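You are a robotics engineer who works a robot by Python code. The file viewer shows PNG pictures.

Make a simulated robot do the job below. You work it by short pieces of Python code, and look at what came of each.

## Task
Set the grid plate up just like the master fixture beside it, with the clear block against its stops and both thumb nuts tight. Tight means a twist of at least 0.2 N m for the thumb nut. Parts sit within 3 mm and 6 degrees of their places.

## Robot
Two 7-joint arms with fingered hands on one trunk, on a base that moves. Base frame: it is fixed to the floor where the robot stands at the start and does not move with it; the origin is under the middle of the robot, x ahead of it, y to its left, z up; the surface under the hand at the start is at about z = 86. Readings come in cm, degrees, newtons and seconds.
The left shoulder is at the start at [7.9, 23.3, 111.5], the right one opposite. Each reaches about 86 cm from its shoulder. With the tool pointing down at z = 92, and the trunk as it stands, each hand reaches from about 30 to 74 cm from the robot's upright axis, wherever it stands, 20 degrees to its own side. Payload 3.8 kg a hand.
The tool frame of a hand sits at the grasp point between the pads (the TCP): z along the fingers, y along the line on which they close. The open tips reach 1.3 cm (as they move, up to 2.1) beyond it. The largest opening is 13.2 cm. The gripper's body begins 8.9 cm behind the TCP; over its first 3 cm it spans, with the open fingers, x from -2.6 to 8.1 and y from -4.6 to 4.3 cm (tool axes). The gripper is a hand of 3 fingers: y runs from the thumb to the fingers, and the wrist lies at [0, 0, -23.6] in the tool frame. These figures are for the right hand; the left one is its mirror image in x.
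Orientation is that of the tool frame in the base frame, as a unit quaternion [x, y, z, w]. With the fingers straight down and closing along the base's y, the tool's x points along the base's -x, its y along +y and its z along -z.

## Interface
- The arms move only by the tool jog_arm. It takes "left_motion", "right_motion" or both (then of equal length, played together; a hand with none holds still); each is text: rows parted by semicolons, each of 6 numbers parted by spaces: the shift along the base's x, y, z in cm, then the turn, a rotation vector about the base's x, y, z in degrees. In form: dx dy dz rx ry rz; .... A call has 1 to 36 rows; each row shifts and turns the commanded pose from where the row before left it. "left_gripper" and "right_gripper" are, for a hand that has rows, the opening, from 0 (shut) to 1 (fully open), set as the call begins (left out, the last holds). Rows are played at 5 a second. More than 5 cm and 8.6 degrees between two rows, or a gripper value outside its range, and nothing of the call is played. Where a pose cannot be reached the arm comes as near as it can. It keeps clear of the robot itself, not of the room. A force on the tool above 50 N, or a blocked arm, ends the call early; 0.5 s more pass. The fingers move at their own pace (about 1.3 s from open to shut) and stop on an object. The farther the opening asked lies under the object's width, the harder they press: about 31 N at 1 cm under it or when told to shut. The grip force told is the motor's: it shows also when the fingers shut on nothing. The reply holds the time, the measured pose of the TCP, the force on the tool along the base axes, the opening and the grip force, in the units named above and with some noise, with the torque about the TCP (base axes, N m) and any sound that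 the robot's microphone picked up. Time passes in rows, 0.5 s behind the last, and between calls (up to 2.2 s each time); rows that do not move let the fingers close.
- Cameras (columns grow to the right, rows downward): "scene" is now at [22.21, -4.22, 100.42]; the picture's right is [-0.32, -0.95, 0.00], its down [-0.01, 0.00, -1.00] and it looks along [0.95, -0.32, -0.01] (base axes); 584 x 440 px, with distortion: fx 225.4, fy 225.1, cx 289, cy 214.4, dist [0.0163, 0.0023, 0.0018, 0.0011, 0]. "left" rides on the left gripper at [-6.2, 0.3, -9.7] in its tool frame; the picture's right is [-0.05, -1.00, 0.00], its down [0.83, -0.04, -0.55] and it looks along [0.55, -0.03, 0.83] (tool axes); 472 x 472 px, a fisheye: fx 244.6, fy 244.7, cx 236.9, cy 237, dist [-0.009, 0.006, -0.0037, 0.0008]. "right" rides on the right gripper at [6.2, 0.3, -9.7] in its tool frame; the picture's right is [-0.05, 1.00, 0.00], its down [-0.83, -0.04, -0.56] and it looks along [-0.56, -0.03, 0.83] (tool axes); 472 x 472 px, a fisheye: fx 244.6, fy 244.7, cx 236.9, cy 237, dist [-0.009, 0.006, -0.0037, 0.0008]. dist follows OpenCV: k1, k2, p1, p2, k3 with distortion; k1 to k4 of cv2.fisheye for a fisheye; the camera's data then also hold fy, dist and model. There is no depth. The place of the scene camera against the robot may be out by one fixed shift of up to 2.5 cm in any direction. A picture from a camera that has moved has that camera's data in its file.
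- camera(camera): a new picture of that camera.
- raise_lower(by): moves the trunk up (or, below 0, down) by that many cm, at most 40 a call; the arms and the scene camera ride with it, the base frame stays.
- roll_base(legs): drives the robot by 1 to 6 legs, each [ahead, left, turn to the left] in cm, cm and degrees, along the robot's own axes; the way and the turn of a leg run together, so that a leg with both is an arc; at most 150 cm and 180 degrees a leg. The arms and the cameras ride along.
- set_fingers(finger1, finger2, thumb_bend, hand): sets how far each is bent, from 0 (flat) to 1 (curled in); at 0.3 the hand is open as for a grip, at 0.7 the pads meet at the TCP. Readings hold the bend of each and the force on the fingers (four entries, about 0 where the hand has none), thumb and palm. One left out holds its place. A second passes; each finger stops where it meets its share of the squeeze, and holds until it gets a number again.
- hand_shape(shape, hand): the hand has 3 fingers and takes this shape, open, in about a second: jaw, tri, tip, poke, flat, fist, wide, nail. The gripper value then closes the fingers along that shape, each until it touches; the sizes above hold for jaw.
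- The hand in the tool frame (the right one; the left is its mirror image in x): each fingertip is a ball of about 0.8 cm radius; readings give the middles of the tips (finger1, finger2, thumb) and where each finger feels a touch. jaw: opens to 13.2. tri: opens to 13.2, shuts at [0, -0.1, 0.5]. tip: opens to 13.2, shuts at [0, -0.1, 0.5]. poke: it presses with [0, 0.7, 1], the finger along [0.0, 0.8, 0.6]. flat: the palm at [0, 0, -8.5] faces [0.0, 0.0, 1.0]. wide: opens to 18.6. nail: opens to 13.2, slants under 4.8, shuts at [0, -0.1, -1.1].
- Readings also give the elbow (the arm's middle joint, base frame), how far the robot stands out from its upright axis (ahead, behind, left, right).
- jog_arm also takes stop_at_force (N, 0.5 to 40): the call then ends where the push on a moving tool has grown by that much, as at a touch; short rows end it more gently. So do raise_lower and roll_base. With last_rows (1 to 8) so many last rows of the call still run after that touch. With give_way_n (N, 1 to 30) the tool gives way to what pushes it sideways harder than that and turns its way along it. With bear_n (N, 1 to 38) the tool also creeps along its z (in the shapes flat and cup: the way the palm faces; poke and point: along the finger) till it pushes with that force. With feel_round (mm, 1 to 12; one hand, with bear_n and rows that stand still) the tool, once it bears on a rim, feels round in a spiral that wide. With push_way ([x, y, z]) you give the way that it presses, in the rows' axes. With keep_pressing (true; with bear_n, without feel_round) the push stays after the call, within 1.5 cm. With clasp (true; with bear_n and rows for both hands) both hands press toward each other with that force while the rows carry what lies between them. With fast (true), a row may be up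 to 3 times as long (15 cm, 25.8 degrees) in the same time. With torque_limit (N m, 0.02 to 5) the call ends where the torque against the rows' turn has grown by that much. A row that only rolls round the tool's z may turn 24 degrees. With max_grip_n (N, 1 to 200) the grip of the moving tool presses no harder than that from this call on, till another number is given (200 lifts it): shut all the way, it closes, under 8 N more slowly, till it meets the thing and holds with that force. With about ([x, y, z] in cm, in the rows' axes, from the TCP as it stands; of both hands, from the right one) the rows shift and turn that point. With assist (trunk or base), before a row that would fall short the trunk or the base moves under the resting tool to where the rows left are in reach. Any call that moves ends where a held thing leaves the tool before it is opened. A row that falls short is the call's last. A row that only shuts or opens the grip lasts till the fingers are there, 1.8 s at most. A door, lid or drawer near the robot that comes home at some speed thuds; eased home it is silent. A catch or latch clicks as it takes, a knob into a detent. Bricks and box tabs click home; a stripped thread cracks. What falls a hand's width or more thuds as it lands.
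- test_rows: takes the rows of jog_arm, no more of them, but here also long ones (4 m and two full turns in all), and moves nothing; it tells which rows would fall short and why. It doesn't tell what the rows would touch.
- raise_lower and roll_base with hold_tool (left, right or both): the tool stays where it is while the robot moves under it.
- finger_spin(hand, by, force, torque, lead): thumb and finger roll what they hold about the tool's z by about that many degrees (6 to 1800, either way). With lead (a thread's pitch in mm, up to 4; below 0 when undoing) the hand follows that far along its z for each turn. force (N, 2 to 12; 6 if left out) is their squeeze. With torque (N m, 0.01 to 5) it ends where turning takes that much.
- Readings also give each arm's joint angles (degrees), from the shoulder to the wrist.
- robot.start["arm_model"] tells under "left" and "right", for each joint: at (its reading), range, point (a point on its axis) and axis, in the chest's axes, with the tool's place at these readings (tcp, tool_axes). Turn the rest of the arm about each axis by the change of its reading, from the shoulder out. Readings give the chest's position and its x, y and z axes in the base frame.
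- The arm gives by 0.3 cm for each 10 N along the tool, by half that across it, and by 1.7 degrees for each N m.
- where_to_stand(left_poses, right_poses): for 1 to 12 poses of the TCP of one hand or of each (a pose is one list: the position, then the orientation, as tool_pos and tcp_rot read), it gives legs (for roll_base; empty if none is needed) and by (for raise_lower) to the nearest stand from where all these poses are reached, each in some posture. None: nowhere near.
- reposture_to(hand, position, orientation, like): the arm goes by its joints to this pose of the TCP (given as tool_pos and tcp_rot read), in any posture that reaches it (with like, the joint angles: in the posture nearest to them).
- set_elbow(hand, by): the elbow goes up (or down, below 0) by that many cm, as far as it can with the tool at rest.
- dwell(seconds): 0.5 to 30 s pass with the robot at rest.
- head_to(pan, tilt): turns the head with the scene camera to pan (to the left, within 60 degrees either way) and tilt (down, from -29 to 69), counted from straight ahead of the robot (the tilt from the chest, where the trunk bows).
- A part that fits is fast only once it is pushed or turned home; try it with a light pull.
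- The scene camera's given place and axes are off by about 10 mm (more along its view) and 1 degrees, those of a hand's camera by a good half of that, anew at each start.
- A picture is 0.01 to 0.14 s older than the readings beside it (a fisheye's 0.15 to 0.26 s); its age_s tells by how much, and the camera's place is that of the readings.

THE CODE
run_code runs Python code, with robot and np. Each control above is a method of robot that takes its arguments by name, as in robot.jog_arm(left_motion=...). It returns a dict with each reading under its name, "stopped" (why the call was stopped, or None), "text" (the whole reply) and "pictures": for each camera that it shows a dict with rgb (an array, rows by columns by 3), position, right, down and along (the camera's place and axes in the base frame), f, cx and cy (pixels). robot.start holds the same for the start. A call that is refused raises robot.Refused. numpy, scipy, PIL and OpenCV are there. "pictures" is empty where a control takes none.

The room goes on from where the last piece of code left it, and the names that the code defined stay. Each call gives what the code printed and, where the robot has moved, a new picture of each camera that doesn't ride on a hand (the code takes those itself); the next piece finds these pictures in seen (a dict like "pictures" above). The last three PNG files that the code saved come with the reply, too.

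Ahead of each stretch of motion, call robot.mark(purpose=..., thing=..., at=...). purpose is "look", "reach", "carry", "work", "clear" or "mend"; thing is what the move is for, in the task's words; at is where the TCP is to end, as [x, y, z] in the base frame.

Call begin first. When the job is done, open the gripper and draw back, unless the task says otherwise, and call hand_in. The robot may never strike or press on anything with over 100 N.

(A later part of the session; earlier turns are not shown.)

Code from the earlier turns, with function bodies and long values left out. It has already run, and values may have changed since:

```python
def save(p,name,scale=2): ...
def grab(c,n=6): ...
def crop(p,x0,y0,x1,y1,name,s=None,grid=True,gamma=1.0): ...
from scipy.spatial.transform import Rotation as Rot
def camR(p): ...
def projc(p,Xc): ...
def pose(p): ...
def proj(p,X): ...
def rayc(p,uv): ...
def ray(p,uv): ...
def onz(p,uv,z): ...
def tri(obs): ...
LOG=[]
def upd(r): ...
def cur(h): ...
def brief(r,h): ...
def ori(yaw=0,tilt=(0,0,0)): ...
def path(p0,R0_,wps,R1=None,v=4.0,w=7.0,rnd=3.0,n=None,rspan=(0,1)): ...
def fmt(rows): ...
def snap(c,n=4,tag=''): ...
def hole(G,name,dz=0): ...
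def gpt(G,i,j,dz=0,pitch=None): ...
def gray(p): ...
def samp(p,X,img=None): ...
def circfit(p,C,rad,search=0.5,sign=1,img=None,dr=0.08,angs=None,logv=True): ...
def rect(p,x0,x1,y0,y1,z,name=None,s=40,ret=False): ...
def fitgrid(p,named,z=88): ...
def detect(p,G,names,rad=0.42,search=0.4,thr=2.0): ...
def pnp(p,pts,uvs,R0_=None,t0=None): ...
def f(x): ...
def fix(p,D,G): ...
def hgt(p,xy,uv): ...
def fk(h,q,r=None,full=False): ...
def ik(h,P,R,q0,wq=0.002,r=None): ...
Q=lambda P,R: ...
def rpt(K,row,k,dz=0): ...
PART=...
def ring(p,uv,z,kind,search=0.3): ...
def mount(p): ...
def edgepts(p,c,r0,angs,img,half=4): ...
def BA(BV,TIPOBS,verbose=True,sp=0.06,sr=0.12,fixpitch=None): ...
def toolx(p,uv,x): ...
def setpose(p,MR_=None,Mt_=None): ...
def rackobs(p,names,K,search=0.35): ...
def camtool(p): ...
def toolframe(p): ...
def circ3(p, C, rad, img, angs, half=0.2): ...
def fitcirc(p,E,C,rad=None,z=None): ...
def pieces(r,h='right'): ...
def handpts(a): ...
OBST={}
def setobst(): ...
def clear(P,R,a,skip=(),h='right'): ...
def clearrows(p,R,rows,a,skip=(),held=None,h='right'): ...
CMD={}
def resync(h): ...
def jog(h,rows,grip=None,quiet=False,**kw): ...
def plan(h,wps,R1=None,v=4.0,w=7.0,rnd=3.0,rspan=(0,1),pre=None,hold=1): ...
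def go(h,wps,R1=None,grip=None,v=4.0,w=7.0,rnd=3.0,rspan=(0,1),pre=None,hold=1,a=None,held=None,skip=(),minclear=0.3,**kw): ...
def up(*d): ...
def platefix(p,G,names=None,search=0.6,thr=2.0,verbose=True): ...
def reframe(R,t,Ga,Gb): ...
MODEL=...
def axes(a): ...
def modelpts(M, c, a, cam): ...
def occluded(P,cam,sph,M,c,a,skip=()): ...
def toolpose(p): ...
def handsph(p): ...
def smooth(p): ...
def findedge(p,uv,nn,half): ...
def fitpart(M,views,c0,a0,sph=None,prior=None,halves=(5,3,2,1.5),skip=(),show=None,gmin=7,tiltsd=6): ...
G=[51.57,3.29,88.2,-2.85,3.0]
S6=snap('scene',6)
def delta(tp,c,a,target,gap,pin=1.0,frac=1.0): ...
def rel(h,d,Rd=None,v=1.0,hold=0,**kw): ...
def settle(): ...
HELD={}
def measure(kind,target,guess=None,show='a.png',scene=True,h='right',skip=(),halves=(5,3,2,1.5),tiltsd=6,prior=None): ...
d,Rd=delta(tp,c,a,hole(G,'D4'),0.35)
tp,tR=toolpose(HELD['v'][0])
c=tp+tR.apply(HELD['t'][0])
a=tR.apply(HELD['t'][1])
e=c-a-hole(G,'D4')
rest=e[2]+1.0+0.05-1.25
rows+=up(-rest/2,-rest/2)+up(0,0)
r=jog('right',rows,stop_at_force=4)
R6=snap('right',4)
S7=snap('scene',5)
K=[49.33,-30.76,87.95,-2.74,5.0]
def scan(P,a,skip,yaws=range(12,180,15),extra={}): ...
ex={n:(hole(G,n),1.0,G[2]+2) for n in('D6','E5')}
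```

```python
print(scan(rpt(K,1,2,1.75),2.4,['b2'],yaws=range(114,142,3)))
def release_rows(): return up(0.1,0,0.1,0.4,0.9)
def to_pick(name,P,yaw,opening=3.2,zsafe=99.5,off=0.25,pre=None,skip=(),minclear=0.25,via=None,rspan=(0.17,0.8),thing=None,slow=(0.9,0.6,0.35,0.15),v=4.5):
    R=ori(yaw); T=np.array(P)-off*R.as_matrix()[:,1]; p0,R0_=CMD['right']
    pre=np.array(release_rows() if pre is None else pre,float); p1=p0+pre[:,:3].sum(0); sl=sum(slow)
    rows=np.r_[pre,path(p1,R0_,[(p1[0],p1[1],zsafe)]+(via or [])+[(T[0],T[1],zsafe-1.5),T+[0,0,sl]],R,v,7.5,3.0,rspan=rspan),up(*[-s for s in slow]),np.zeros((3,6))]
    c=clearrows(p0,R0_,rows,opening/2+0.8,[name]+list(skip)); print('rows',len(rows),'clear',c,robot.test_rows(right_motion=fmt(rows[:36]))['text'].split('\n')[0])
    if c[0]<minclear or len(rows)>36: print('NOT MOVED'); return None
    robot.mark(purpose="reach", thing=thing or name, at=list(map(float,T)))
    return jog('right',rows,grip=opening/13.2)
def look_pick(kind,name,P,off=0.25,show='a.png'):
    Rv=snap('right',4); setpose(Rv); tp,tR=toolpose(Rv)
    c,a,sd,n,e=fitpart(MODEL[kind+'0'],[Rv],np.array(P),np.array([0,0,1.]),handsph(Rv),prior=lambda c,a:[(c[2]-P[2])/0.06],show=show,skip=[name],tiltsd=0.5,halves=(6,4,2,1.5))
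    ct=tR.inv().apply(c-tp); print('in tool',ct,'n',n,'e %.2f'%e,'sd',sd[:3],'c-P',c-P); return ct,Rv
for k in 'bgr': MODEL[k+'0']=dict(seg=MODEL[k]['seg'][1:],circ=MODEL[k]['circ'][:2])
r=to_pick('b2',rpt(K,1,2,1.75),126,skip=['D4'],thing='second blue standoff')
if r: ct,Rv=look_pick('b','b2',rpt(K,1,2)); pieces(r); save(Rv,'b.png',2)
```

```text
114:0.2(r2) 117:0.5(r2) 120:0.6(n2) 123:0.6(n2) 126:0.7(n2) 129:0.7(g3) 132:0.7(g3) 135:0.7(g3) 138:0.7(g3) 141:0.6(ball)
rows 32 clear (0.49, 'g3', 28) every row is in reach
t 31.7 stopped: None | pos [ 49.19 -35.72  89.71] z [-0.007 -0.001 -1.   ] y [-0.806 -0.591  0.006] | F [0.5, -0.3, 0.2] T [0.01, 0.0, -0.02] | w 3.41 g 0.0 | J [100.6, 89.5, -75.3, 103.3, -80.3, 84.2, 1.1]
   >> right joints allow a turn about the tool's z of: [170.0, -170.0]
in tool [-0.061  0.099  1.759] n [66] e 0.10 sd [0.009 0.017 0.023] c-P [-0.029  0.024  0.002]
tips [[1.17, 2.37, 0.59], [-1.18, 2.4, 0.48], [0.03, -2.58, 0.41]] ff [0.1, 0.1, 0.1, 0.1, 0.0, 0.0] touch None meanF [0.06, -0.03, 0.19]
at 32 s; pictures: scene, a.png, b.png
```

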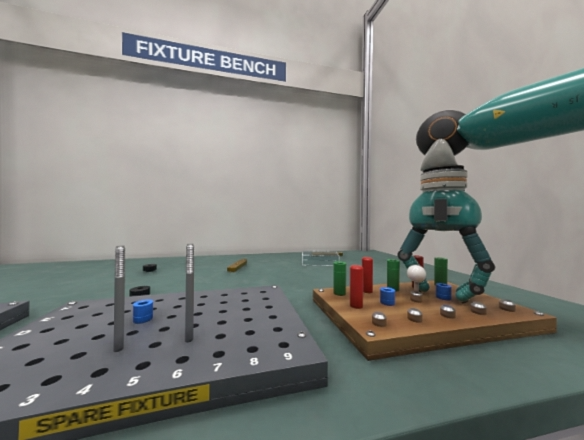

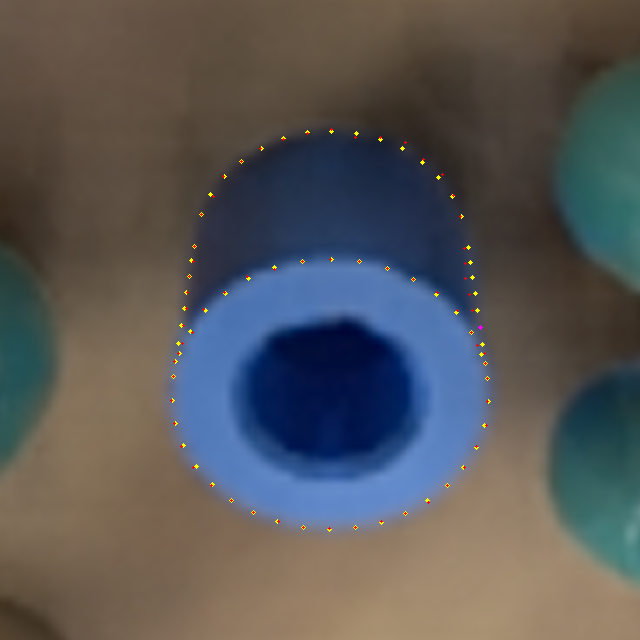

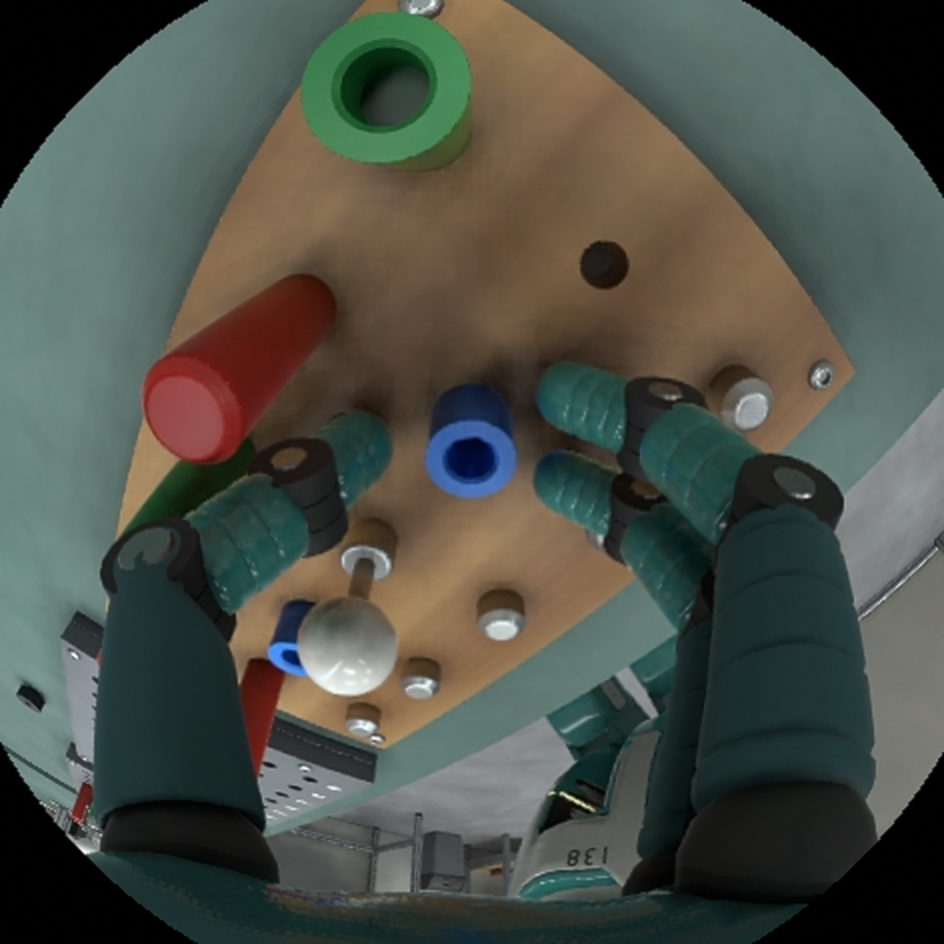

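```python
SCN_ref=(camR(S6).T@S6['Rc'],S6['tc']-np.array(S6['position']))
_pf=platefix
def platefix(p,G,names=None,search=0.6,thr=2.0,verbose=True):
    if p['cam']=='scene' and 'Rc' not in p: p['Rc'],p['tc']=camR(p)@SCN_ref[0],np.array(p['position'])+SCN_ref[1]
    return _pf(p,G,names,search,thr,verbose)
def grasp(ct,off=0.25,force=12,n=6,dz=0):
    R=CMD['right'][1]; d=R.apply([ct[0],ct[1]-off,0]); d[2]=dz
    r=jog('right',np.r_[[np.r_[d,0,0,0]],np.zeros((n,6))],grip=0,max_grip_n=force); pieces(r)
    ff=r['right_finger forces']; return min(ff[0],ff[1],ff[4])>1.5
def carry(name,target,yaw,ct,gap=2.0,zsafe=None,thing=None,held_r=1.0,minclear=0.25,rspan=(0.17,0.8),via=None,a=1.3,skip=(),v=4.5):
    R=ori(yaw); p0,R0_=CMD['right']; T=np.array(target)+[0,0,gap+1.0]-R.apply(ct)
    if zsafe is None: zsafe=94.3+ct[2]+1.0+1.6
    pre=np.array(up(0.3,0.5,0.7)); p1=p0+pre[:,:3].sum(0)
    rows=np.r_[pre,path(p1,R0_,[(p1[0],p1[1],zsafe)]+(via or [])+[(T[0],T[1],max(zsafe,T[2]+2)),T],R,v,7.5,3.0,rspan=rspan),np.zeros((3,6))]
    OBST.pop(name,None)
    held=[((0,0.25,ct[2]+0.6),0.5),((0,0.25,ct[2]-held_r+0.0),held_r)]
    c=clearrows(p0,R0_,rows,a,skip,held); print('rows',len(rows),'clear',c,robot.test_rows(right_motion=fmt(rows[:36]))['text'].split('\n')[0])
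    if c[0]<minclear or len(rows)>36: print('NOT MOVED'); return None
    robot.mark(purpose="carry", thing=thing or name, at=list(map(float,T)))
    r=jog('right',rows); pieces(r); return r
if grasp(ct):
    HELD['t']=(np.array([0,0.25,ct[2]]),np.array([0,0.02,-1]))
    r=carry('b2',hole(G,'E5'),130,HELD['t'][0],thing='blue standoff to E5')
    if r: tp,c,a=measure('b',hole(G,'E5')); save(HELD['v'][0],'b.png',2)
```

```text
t 33.6 stopped: None | pos [ 49.28 -35.43  89.77] z [-0.007 -0.001 -1.   ] y [-0.806 -0.591  0.006] | F [0.3, 0.1, 0.2] T [0.04, 0.01, -0.01] | w 1.1 g 12.1 | J [100.7, 89.4, -75.2, 103.3, -80.4, 84.3, 1.2]
   >> right joints allow a turn about the tool's z of: [170.0, -170.0]
tips [[1.24, 1.3, 0.47], [-1.25, 1.14, 0.51], [0.06, -1.32, 0.28]] ff [4.5, 5.7, 0.0, 0.0, 9.4, 0.0] touch [[0.71, 0.86, 0.48], [-0.81, 0.73, 0.47], [0.02, -0.64, 0.43]] meanF [0.18, -0.04, 0.36]
rows 20 clear (1.0, 'g3', 0) every row is in reach
t 37.7 stopped: None | pos [56.05  3.21 92.94] z [ 0.001  0.006 -1.   ] y [-0.77  -0.639 -0.005] | F [0.1, -0.6, -0.5] T [0.02, -0.02, 0.02] | w 1.12 g 12.1 | J [119.2, 28.9, -76.8, 66.3, -82.6, 91.5, 23.5]
   >> right joints allow a turn about the tool's z of: [150.0, -190.0]
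tips [[1.1, 1.3, 0.35], [-1.25, 1.14, 0.51], [0.06, -1.32, 0.28]] ff [5.5, 5.7, 0.1, 0.0, 9.9, 0.1] touch [[0.78, 0.91, 0.38], [-0.78, 0.61, 0.46], [-0.02, -0.73, 0.55]] meanF [-0.34, 0.18, -0.02]
holes 36 tool [56.035  3.297 92.985] read-tool [ 0.015 -0.087 -0.045] | in tool [0.088 0.182 1.644] [ 0.006 -0.001 -1.   ] | n [33, 29] e 0.19 sd [0.01  0.012 0.011 0.006 0.007]
axis tilt deg [ 0.182 -0.4  ] PIN TIP - target [-0.114  0.059  2.141]
at 38 s; pictures: scene, a.png, b.png
```

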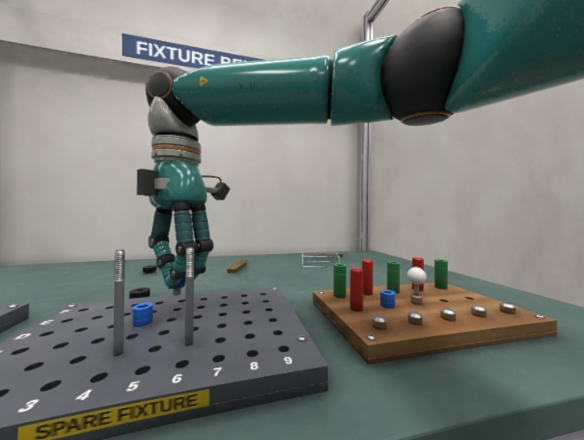

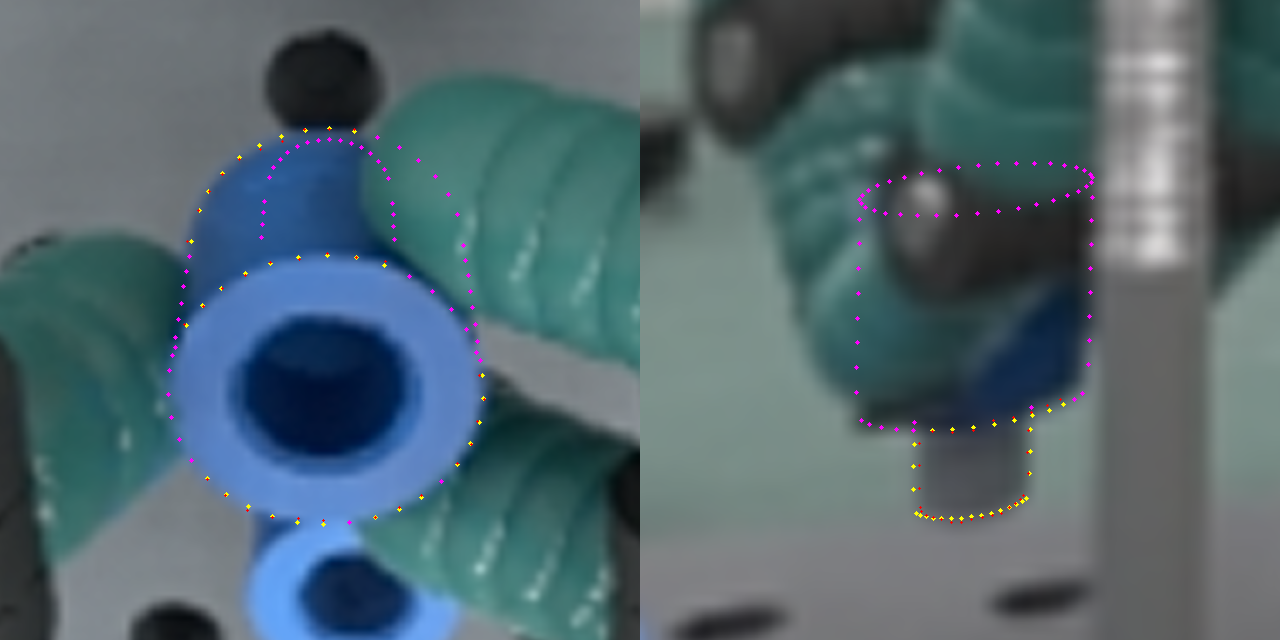

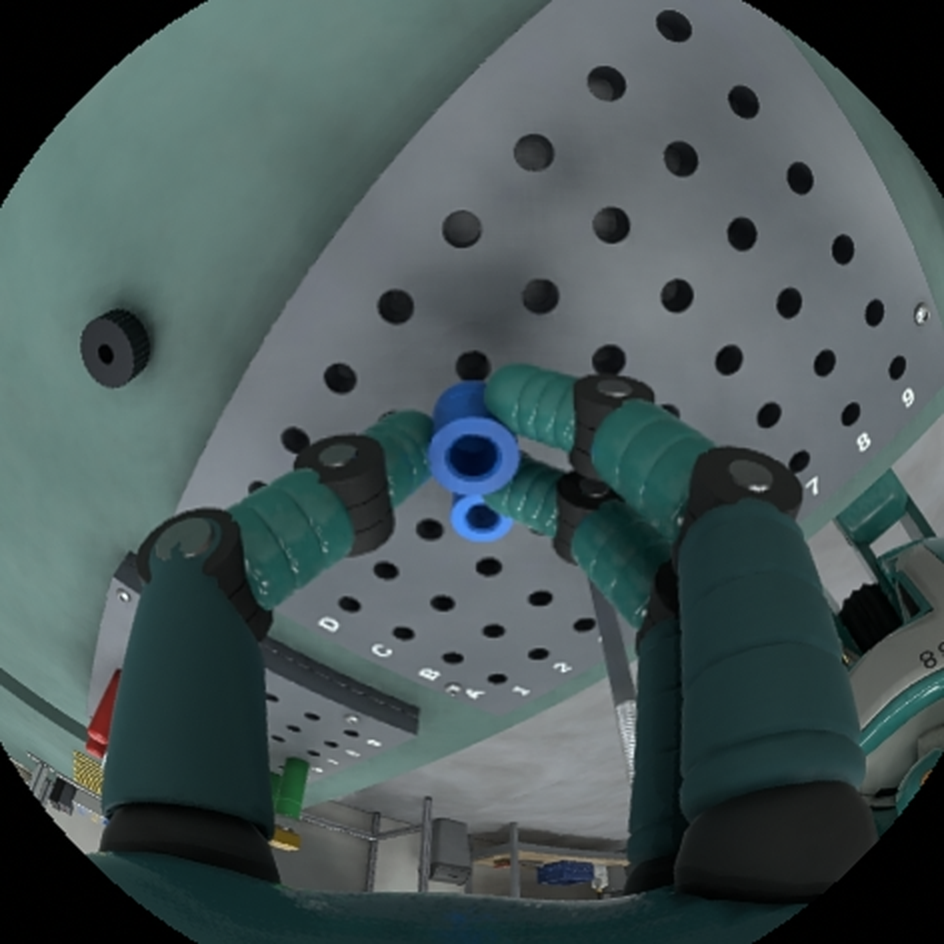

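```python
def insert(tp,c,a,target,extra=0.03,force=4,frac=1.0,pin=1.0):
    d,Rd=delta(tp,c,a,target,0.4,pin,frac); rv=Rd.as_rotvec(degrees=True)
    n=int(max(2,np.ceil(np.linalg.norm(d)/0.5),np.ceil(np.linalg.norm(rv)/2)))
    w=np.linspace(1.5,0.5,n); w/=w.sum()
    rows=np.array([[d[0]*k,d[1]*k,d[2]/n,*(rv*k)] for k in w])
    seq=np.array([0.2,0.15,0.15,0.2,0.25,0.25,0.13,0.07]); seq[4:6]+=(0.4+pin+extra-seq.sum())/2
    rows=np.r_[rows,up(*(-seq)),np.zeros((2,6))]
    z0=cur('right')[0][2]; want=d[2]-0.4-pin
    r=jog('right',rows,stop_at_force=force); pieces(r)
    print('sank %.2f of %.2f'%(z0-cur('right')[0][2],-want))
    return (r['stopped'] is None) or (z0-cur('right')[0][2]>-want-0.25)
ok=insert(tp,c,a,hole(G,'E5')); print(ok)
tp,c,a=measure('b0',hole(G,'E5'),scene=False)
```

```text
t 40.0 stopped: stopped in row 9 (right hand): the force on the tool changed by as much as was asked; the commanded pose now lies on the row's line, as far along as the tool got | pos [56.41  3.12 90.81] z [ 0.    -0.004 -1.   ] y [-0.77  -0.639  0.003] | F [0.6, 0.3, 0.4] T [-0.06, -0.02, 0.0] | w 1.16 g 12.0 | J [117.7, 27.9, -77.7, 65.3, -83.7, 90.2, 22.9]
   >> right joints allow a turn about the tool's z of: [150.0, -190.0]
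   >> stopped in row 9 (right hand): the force on the tool changed by as much as was asked; the commanded pose now lies on the row's line, as far along as the tool got
tips [[1.18, 1.23, 0.43], [-1.25, 1.14, 0.51], [0.06, -1.32, 0.28]] ff [6.1, 6.1, 0.0, 0.0, 10.6, 0.0] touch [[0.72, 0.93, 0.35], [-0.78, 0.7, 0.46], [-0.05, -0.64, 0.44]] meanF None
sank 2.13 of 3.14
False
holes 33 tool [56.349  3.292 90.906] read-tool [ 0.061 -0.172 -0.096] | in tool [0.094 0.162 1.588] [ 0.001  0.001 -1.   ] | n [38] e 0.09 sd [0.017 0.028 0.031 0.007 0.011]
axis tilt deg [0.078 0.187] PIN TIP - target [0.215 0.039 0.119]
at 40 s; pictures: scene, a.png
```

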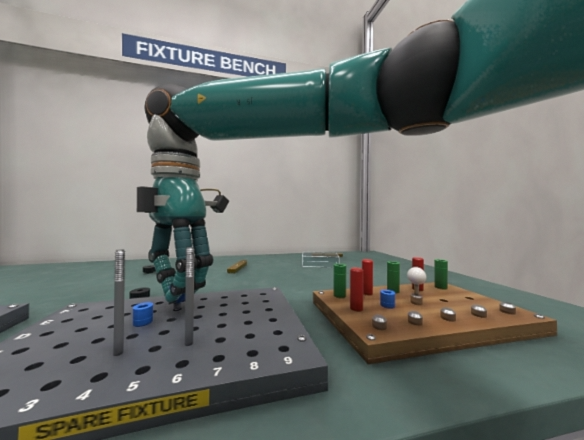

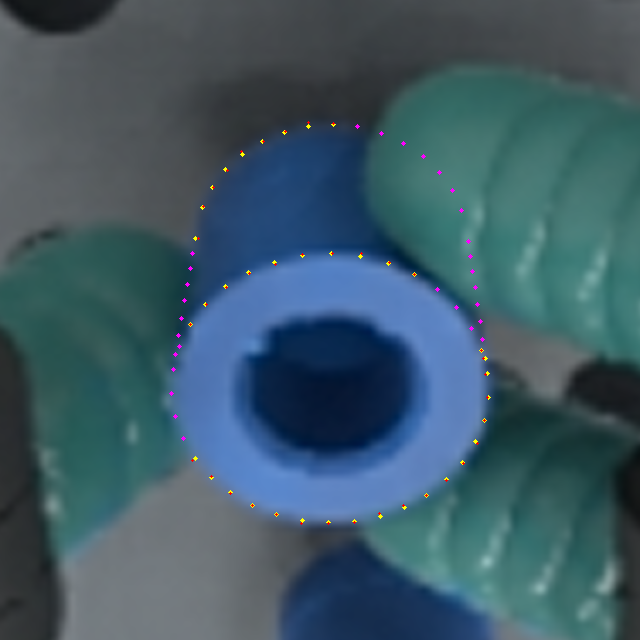

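```python
for l in LOG: print(l['t'],l['right_tool_pos'],l['chest position'],l['chest axes'][0],l['robot x, y, heading'],l['left_tool_pos'])
T=hole(G,'E5')+[0,0,3]-ori(130).apply([0,0.25,1.759]); print(T)
```

```text
4.4 [40.86, -45.99, 111.67] [3.51, -0.03, 110.06] [0.9141, 0.0, -0.4055] [-0.17, -0.28, 0.0] [53.95, 34.92, 103.87]
6.0 [40.86, -46.0, 111.67] [3.51, -0.03, 110.06] [0.9141, 0.0, -0.4055] [-0.17, -0.28, 0.0] [53.95, 34.87, 103.86]
10.0 [48.03, -40.3, 99.98] [3.27, -0.05, 110.1] [0.9154, 0.0, -0.4025] [-0.17, -0.28, 0.0] [53.95, 34.87, 103.9]
11.7 [48.94, -40.71, 93.34] [3.27, -0.04, 110.1] [0.9154, 0.0, -0.4026] [-0.17, -0.28, 0.0] [53.96, 34.88, 103.92]
13.8 [48.9, -40.85, 89.77] [3.27, -0.04, 110.1] [0.9154, 0.0, -0.4025] [-0.17, -0.28, 0.0] [53.95, 34.87, 103.92]
14.4 [49.02, -40.77, 89.49] [3.25, -0.03, 110.1] [0.9155, -0.0001, -0.4024] [-0.17, -0.28, 0.0] [53.94, 34.88, 103.92]
15.1 [49.03, -40.81, 89.5] [3.26, -0.04, 110.1] [0.9155, 0.0, -0.4024] [-0.17, -0.28, 0.0] [53.95, 34.88, 103.91]
16.6 [48.87, -40.84, 89.63] [3.27, -0.04, 110.1] [0.9154, 0.0, -0.4026] [-0.17, -0.28, 0.0] [54.0, 34.87, 104.0]
20.7 [53.06, 6.23, 93.08] [3.27, -0.03, 110.12] [0.9155, 0.0, -0.4022] [-0.17, -0.28, 0.0] [54.0, 34.87, 103.99]
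21.2 [53.06, 6.23, 93.07] [3.26, -0.04, 110.12] [0.9156, 0.0, -0.4022] [-0.17, -0.28, 0.0] [54.0, 34.88, 103.99]
22.3 [53.6, 5.88, 90.97] [3.26, -0.04, 110.12] [0.9156, 0.0, -0.4022] [-0.17, -0.28, 0.0] [53.99, 34.88, 103.99]
22.8 [53.37, 5.8, 91.1] [3.26, -0.04, 110.12] [0.9156, 0.0, -0.4022] [-0.17, -0.28, 0.0] [53.99, 34.88, 103.99]
25.2 [53.47, 6.0, 89.66] [3.4, 0.1, 110.02] [0.9143, 0.0, -0.4051] [-0.17, -0.28, 0.0] [53.98, 34.87, 103.99]
31.7 [49.19, -35.72, 89.71] [3.42, 0.14, 109.77] [0.9123, 0.0, -0.4096] [-0.17, -0.28, 0.0] [53.99, 34.87, 103.99]
33.6 [49.28, -35.43, 89.77] [3.42, 0.14, 109.77] [0.9123, 0.0, -0.4096] [-0.17, -0.28, 0.0] [53.99, 34.88, 103.99]
37.7 [56.05, 3.21, 92.94] [3.33, -0.09, 110.17] [0.9149, 0.0, -0.4038] [-0.17, -0.28, 0.0] [53.99, 34.87, 103.99]
40.0 [56.41, 3.12, 90.81] [3.31, -0.08, 110.16] [0.9149, 0.0, -0.4037] [-0.17, -0.28, 0.0] [53.97, 34.87, 103.98]
[56.256  3.227 92.959]
at 40 s; pictures: none, as the robot has not moved
```

```python
def locate(target,h='right',pin=1.0):
    Rv=snap(h,3); platefix(Rv,G,verbose=False); tp,tR=toolpose(Rv); c=tp+tR.apply(HELD['t'][0]); a=tR.apply(HELD['t'][1]); HELD['v']=[Rv]
    print('holes',len(Rv['D']),'tool',tp,'tilt',np.degrees(a[:2]),'PIN TIP - target',c-a*pin-np.array(target)); return tp,c,a
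def near(tp,c,a,target,gap=0.3,frac=1.0,pin=1.0,h='right'):
    d,Rd=delta(tp,c,a,target,gap,pin,frac); r=rel(h,d,Rd,v=0.8,hold=3,quiet=True); 
    return locate(target,h,pin)
def feed(tp,c,a,target,extra=0.04,force=4,pin=1.0,depth=1.0,h='right'):
    e=c-a*pin-np.array(target); gap=e[2]
    rows=[[-e[0],-e[1],-max(gap-0.2,0)*0.7,0,0,0]]; left=gap+depth+extra+rows[0][2]
    seq=np.array([0.12,0.13,0.15,0.2,0.25,0.25,0.13,0.07]); seq[3:6]+=(left-seq.sum())/3
    rows=np.r_[rows,up(*(-seq)),np.zeros((2,6))]
    z0=cur(h)[0][2]; r=jog(h,rows,stop_at_force=force); pieces(r,h); s=z0-cur(h)[0][2]
    print('sank %.2f of %.2f'%(s,gap+depth)); return s>gap+depth-0.3
HELD['t']=(np.array([0.09,0.175,1.63]),np.array([0.004,0,-1.]))
robot.mark(purpose="mend", thing="blue standoff into E5", at=[56.2,3.2,89.85])
tp,c,a=locate(hole(G,'E5'))
tp,c,a=near(tp,c,a,hole(G,'E5'),0.2,frac=0)
e=c-a-hole(G,'E5')
if np.hypot(*e[:2])<0.15:
    robot.mark(purpose="carry", thing="blue standoff into E5", at=[56.2,3.2,89.85])
    print(feed(tp,c,a,hole(G,'E5'))); tp,c,a=locate(hole(G,'E5'))
```

```text
holes 34 tool [56.35   3.291 90.906] tilt [0.264 0.09 ] PIN TIP - target [0.201 0.034 0.077]
holes 34 tool [56.108  3.238 90.997] tilt [0.268 0.088] PIN TIP - target [-0.042 -0.018  0.168]
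t 43.6 stopped: stopped in row 11 (right hand): the force on the tool changed by as much as was asked; the commanded pose now lies on the row's line, as far along as the tool got | pos [56.09  3.16 89.77] z [-0.001 -0.002 -1.   ] y [-0.768 -0.641  0.002] | F [-0.1, -0.2, 0.6] T [-0.02, 0.04, 0.02] | w 1.14 g 11.4 | J [116.8, 28.0, -78.1, 66.3, -84.3, 89.3, 23.5]
   >> right joints allow a turn about the tool's z of: [150.0, -190.0]
   >> stopped in row 11 (right hand): the force on the tool changed by as much as was asked; the commanded pose now lies on the row's line, as far along as the tool got
tips [[1.24, 1.25, 0.36], [-1.25, 1.14, 0.51], [0.06, -1.32, 0.28]] ff [6.4, 6.2, 0.0, 0.0, 10.8, 0.1] touch [[0.74, 0.89, 0.41], [-0.8, 0.69, 0.44], [-0.12, -0.69, 0.42]] meanF [0.83, -0.1, 2.43]
sank 1.34 of 1.17
True
holes 32 tool [56.135  3.223 89.833] tilt [0.273 0.097] PIN TIP - target [-0.015 -0.034 -0.996]
at 44 s; pictures: scene
```

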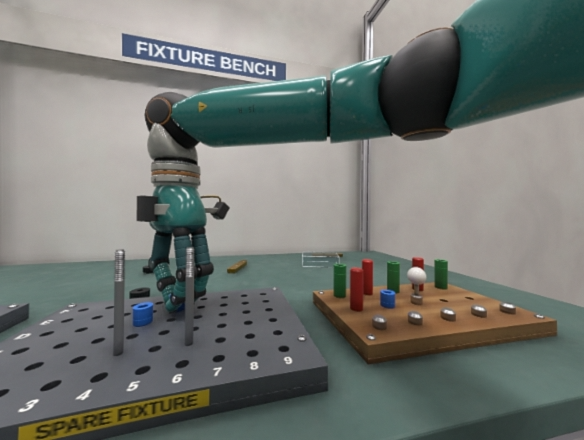

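```python
OBST['E5']=(hole(G,'E5'),1.0,G[2]+2)
r=to_pick('g1',rpt(K,2,1,3.8),122,skip=['E5'],thing='green standoff')
if r: ct,Rv=look_pick('g','g1',rpt(K,2,1)); pieces(r)
```

```text
rows 27 clear (1.84, 'D4', 0) every row is in reach
t 49.1 stopped: None | pos [ 54.08 -40.82  91.56] z [-0.002  0.005 -1.   ] y [-0.849 -0.529 -0.002] | F [0.0, 0.5, -1.1] T [0.04, 0.02, -0.01] | w 3.2 g 0.1 | J [99.6, 85.1, -73.2, 85.3, -80.4, 88.1, -8.4]
   >> right joints allow a turn about the tool's z of: [180.0, -160.0]
in tool [-0.112  0.221  3.809] n [91] e 0.13 sd [0.008 0.011 0.021] c-P [-0.019  0.166 -0.199]
tips [[1.18, 2.38, 0.52], [-1.17, 2.37, 0.47], [0.03, -2.51, 0.39]] ff [0.0, 0.1, 0.0, 0.0, 0.0, 0.1] touch None meanF [0.14, -0.28, 0.24]
at 49 s; pictures: scene, a.png
```

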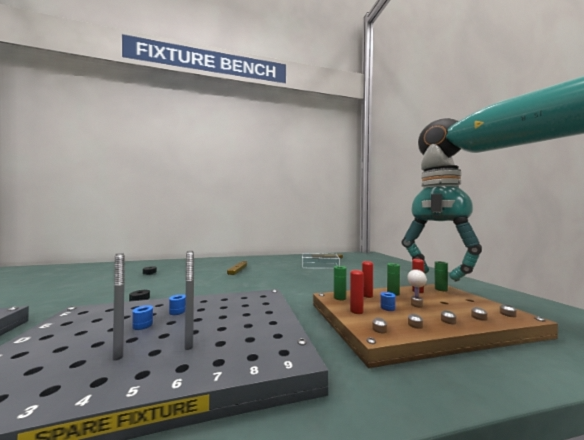

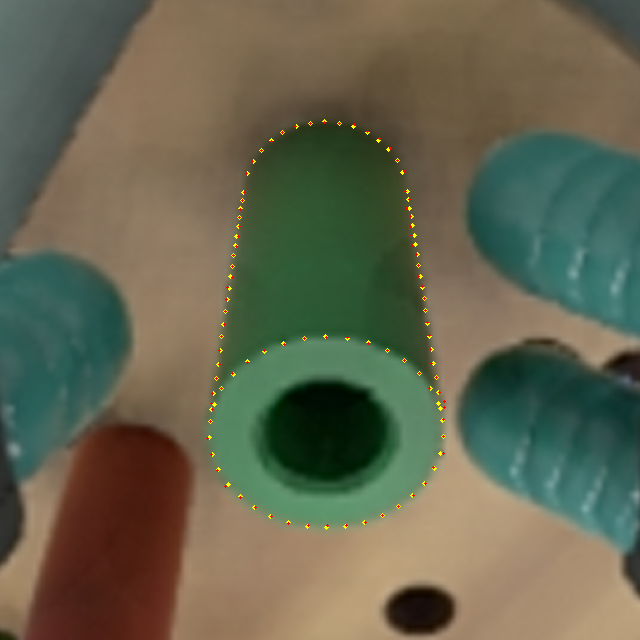

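```python
if grasp(ct,off=0.2):
    HELD['t']=(np.array([0,0.2,ct[2]]),np.array([0,0.0,-1]))
    r=carry('g1',hole(G,'E9'),122,HELD['t'][0],thing='green standoff to E9')
    if r: tp,c,a=measure('g',hole(G,'E9'))
```

```text
t 50.8 stopped: None | pos [ 53.97 -40.78  91.61] z [-0.002  0.005 -1.   ] y [-0.849 -0.529 -0.002] | F [0.5, 0.5, 0.1] T [-0.05, -0.03, 0.01] | w 1.15 g 8.7 | J [99.6, 85.2, -73.2, 85.6, -80.4, 88.0, -8.1]
   >> right joints allow a turn about the tool's z of: [180.0, -160.0]
tips [[1.2, 1.39, 0.48], [-1.24, 1.22, 0.54], [-0.04, -1.46, 0.5]] ff [4.8, 3.3, 0.1, 0.1, 7.4, 0.0] touch [[0.87, 0.86, 0.63], [-0.77, 0.72, 0.42], [0.13, -0.78, 0.33]] meanF [-0.14, -0.18, 0.0]
rows 18 clear (1.83, 'r2/part', 6) every row is in reach
t 54.5 stopped: None | pos [55.85 -8.95 95.06] z [-0.002  0.005 -1.   ] y [-0.849 -0.529 -0.002] | F [-0.5, 0.0, -0.5] T [-0.03, -0.02, -0.02] | w 1.11 g 8.7 | J [116.4, 48.7, -74.5, 82.2, -80.9, 93.8, 27.9]
   >> right joints allow a turn about the tool's z of: [140.0, -200.0]
tips [[1.2, 1.39, 0.48], [-1.21, 1.16, 0.57], [-0.04, -1.46, 0.5]] ff [4.9, 3.1, 0.0, 0.1, 7.4, 0.0] touch [[0.81, 0.81, 0.52], [-0.71, 0.63, 0.48], [0.04, -0.92, 0.41]] meanF [-0.11, -0.15, -0.35]
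holes 24 tool [55.835 -8.856 95.211] read-tool [ 0.015 -0.094 -0.151] | in tool [0.051 0.105 3.624] [ 0.015 -0.008 -1.   ] | n [68, 72] e 0.29 sd [0.007 0.011 0.013 0.002 0.002]
axis tilt deg [ 0.967 -0.623] PIN TIP - target [ 0.28  -0.018  2.386]
at 55 s; pictures: scene, a.png
```

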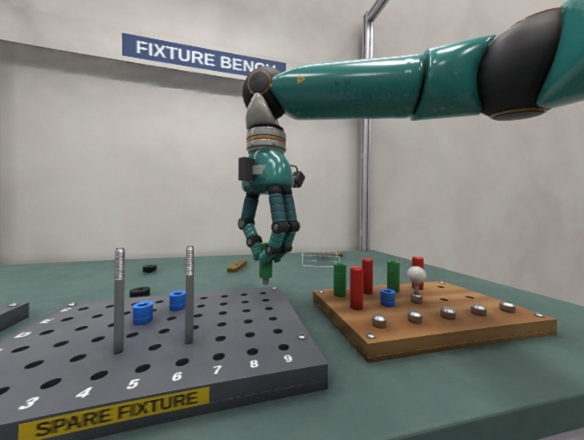

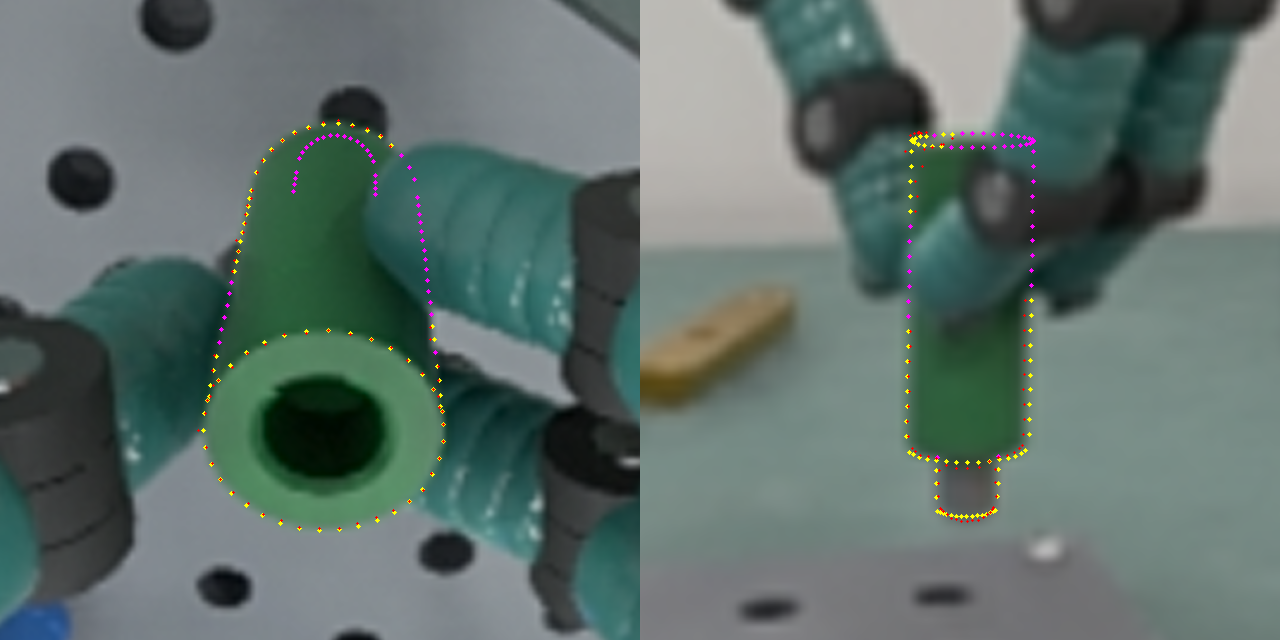

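```python
for k in 'bgr': MODEL[k+'n']=dict(seg=[(0.48,-0.85,0)]+MODEL[k]['seg'][1:],circ=MODEL[k]['circ'][:2])
tp,c,a=near(tp,c,a,hole(G,'E9'),0.35)
t0=HELD['t']
tp1,c1,a1=measure('gn',hole(G,'E9'),guess=t0,scene=False,halves=(3,2,1.5))
tp2,c2,a2=measure('gn',hole(G,'E9'),guess=t0,halves=(3,2,1.5))
```

```text
holes 25 tool [55.376 -8.758 93.013] tilt [ 0.21  -0.402] PIN TIP - target [-0.117  0.063  0.188]
holes 25 tool [55.377 -8.757 93.013] read-tool [ 0.063 -0.103 -0.023] | in tool [-0.001  0.095  3.698] [ 0.016 -0.006 -1.   ] | n [64] e 0.12 sd [0.009 0.021 0.025 0.002 0.003]
axis tilt deg [ 0.138 -0.518] PIN TIP - target [-0.133  0.115  0.114]
holes 25 tool [55.377 -8.757 93.013] read-tool [ 0.063 -0.103 -0.023] | in tool [0.046 0.106 3.631] [ 0.015 -0.008 -1.   ] | n [66, 55] e 0.21 sd [0.009 0.014 0.014 0.002 0.003]
axis tilt deg [ 0.196 -0.395] PIN TIP - target [-0.119  0.067  0.182]
at 56 s; pictures: scene, a.png
```

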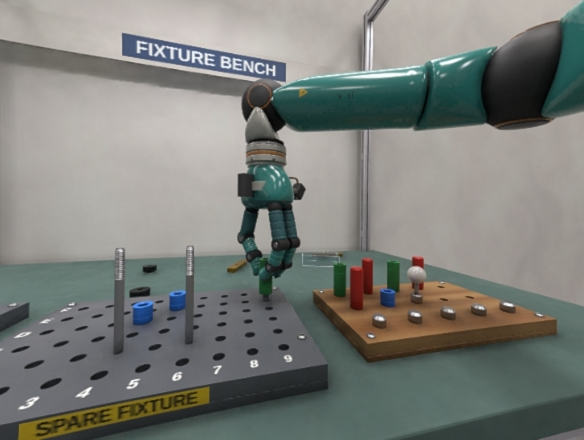

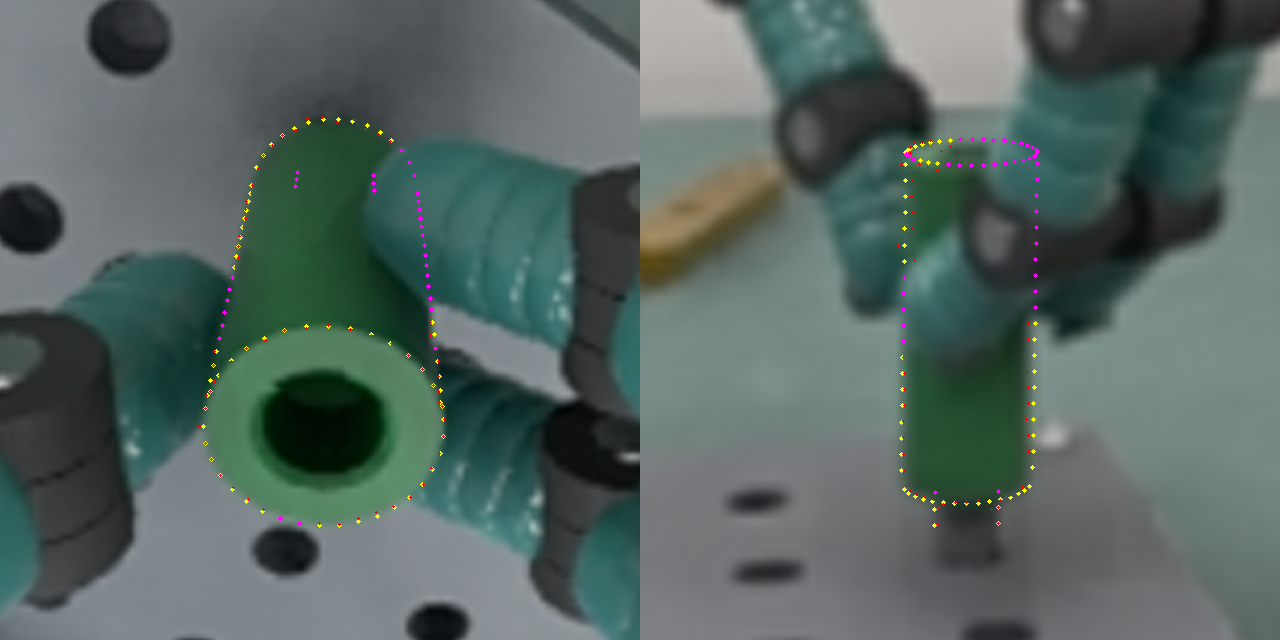

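```python
ok=feed(tp2,c2,a2,hole(G,'E9')); print(ok); tp,c,a=locate(hole(G,'E9'))
OBST['E9']=(hole(G,'E9'),1.0,G[2]+5)
print('ball',scan(rpt(K,1,3,4.6),2.8,['ball']))
print('b4',scan(rpt(K,1,4,1.75),2.4,['b4'],yaws=range(42,130,4)))
```

```text
t 58.6 stopped: None | pos [55.54 -8.91 91.84] z [ 0.011 -0.001 -1.   ] y [-0.849 -0.528 -0.008] | F [1.1, 0.0, -0.3] T [0.0, 0.0, -0.02] | w 1.11 g 8.6 | J [113.5, 48.8, -75.7, 85.5, -83.7, 90.4, 29.9]
   >> right joints allow a turn about the tool's z of: [140.0, -200.0]
tips [[1.2, 1.39, 0.48], [-1.21, 1.16, 0.57], [-0.04, -1.46, 0.5]] ff [5.1, 3.1, 0.0, 0.0, 7.7, 0.0] touch [[0.83, 0.74, 0.5], [-0.7, 0.71, 0.43], [0.18, -0.99, 0.41]] meanF [0.61, 0.22, -0.32]
sank 1.15 of 1.18
True
holes 25 tool [55.421 -8.761 91.883] tilt [ 0.222 -0.358] PIN TIP - target [-0.077  0.061 -0.949]
ball 12:1.5(b4) 27:1.5(r2) 42:1.2(r2) 57:0.8(g3) 72:0.0(g3) 87:-0.3(g3) 102:0.0(g3) 117:0.7(g3) 132:1.2(r4) 147:1.4(r4) 162:1.7(b4) 177:1.6(b4)
b4 42:0.4(r5) 46:0.6(r5) 50:0.7(n4) 54:0.6(n4) 58:0.4(r4) 62:0.1(r4) 66:-0.2(r4) 70:-0.5(r4) 74:-0.8(r4) 78:-1.1(r4) 82:-1.1(r4) 86:-1.1(r4) 90:-1.1(r4) 94:-1.1(r4) 98:-1.0(r4) 102:-0.7(r4) 106:-0.4(r4) 110:-0.1(r4) 114:0.2(r4) 118:0.5(r4) 122:0.6(n4) 126:0.4(ball)
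at 59 s; pictures: scene
```

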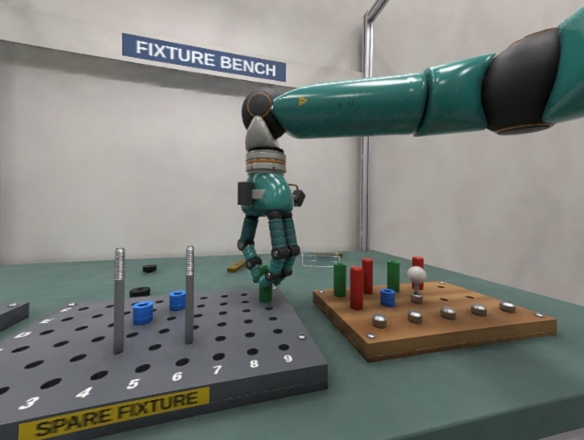

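```python
MODEL['s0']=dict(seg=[(0.74,0,1.15),(0.25,1.2,3.0)],circ=[(0.74,0,'bot')],sph=[(1.22,4.2)])
MODEL['s']=dict(seg=[(0.48,-1,0)]+MODEL['s0']['seg'],circ=[(0.74,0,'bot'),(0.48,-1,'bot')],sph=[(1.22,4.2)])
r=to_pick('ball',rpt(K,1,3,4.65),135,opening=3.7,off=0.18,skip=['E9'],thing='ball',zsafe=98.5)
if r:
    Rv=snap('right',4); setpose(Rv); tp,tR=toolpose(Rv); P=rpt(K,1,3)
    c,a,sd,n,e=fitpart(MODEL['s0'],[Rv],P,np.array([0,0,1.]),handsph(Rv),prior=lambda c,a:[(c[2]-P[2])/0.1],show='a.png',skip=['ball'],tiltsd=0.5,halves=(6,4,2,1.5))
    ct=tR.inv().apply(c-tp); print(ct,n,e,sd,c-P); save(Rv,'b.png',2)
```

```text
rows 21 clear (1.11, 'r4', 17) every row is in reach
t 62.9 stopped: None | pos [ 49.65 -30.53  92.59] z [-0.008  0.001 -1.   ] y [-0.711 -0.704  0.005] | F [-0.5, 0.4, 0.6] T [0.01, 0.0, 0.04] | w 3.5 g 0.0 | J [102.4, 83.7, -70.5, 104.2, -79.9, 89.8, 0.0]
   >> right joints allow a turn about the tool's z of: [170.0, -170.0]
[-0.418  0.191  4.637] [51] 0.19885445424986684 [0.013 0.013 0.03  0.003 0.003] [-0.148  0.398  0.007]
at 63 s; pictures: scene, a.png, b.png
```

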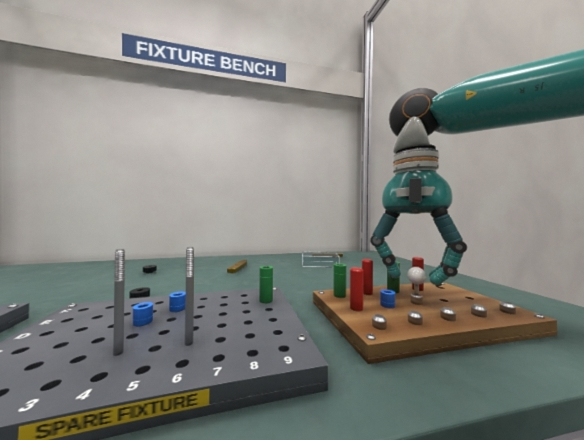

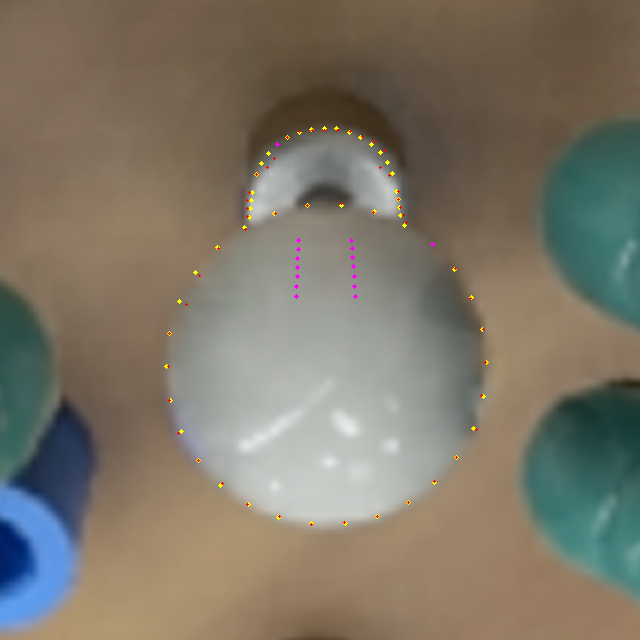

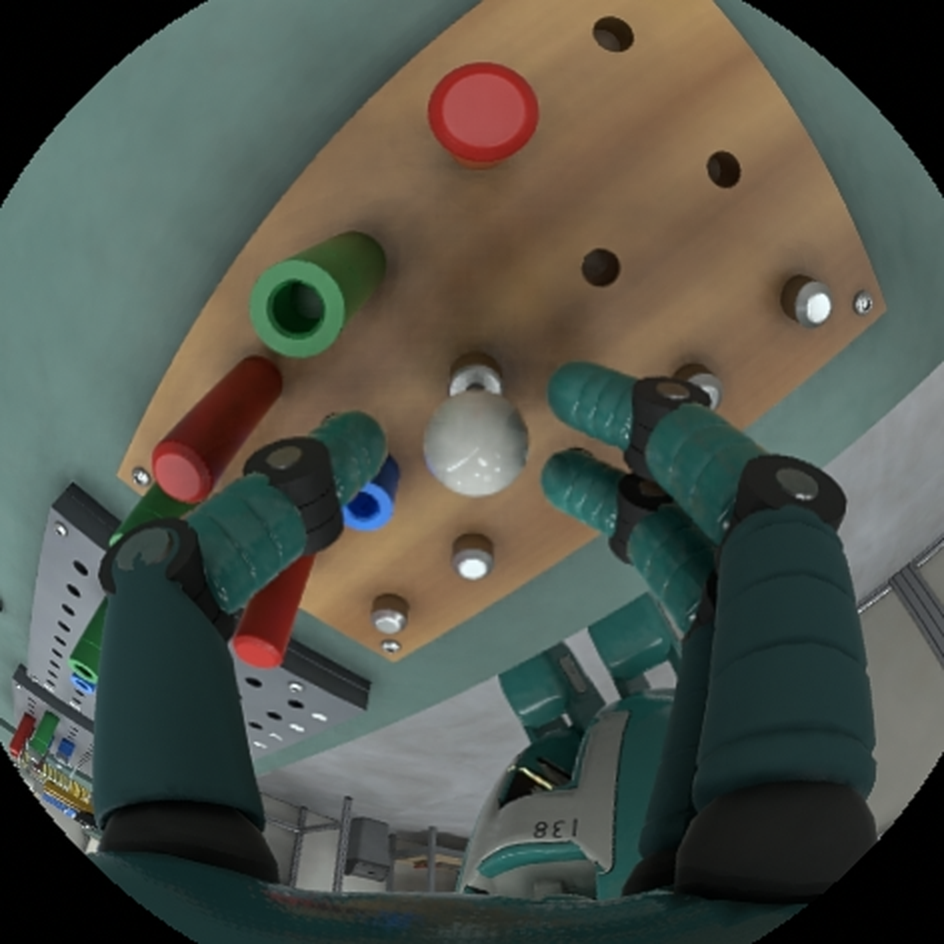

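```python
Sv=snap('scene',5); platefix(Sv,G)
M=dict(seg=[],circ=[],sph=[(1.22,0)])
P0=rpt(K,1,3,4.2)
for rad in(1.2,1.25):
    M['sph']=[(rad,0)]
    c,a,sd,n,e=fitpart(M,[Rv],P0,np.array([0,0,1.]),handsph(Rv),show='a.png',skip=['ball'],tiltsd=0.5,halves=(6,4,2,1.5)); print(rad,c-P0,tR.inv().apply(c-tp),n,e)
print('scene ball centre',hgt(Sv,P0,(416.3,274.7)),'tips',proj(Sv,tR.apply(Rv['tips'])+tp))
crop(Sv,365,240,465,320,'b.png')
```

```text
scene holes 33 rms 0.09
1.2 [ 0.225 -0.007  0.132] [0.104 0.233 0.309] [29] 0.11239702547911759
1.25 [ 0.064  0.164 -0.266] [-0.128  0.225  0.708] [29] 0.1101223710948671
scene ball centre (np.float64(3.96), 0.1) tips [[434.874 276.49 ]
 [435.415 279.482]
 [393.89  271.387]]
at 63 s; pictures: a.png, b.png
```

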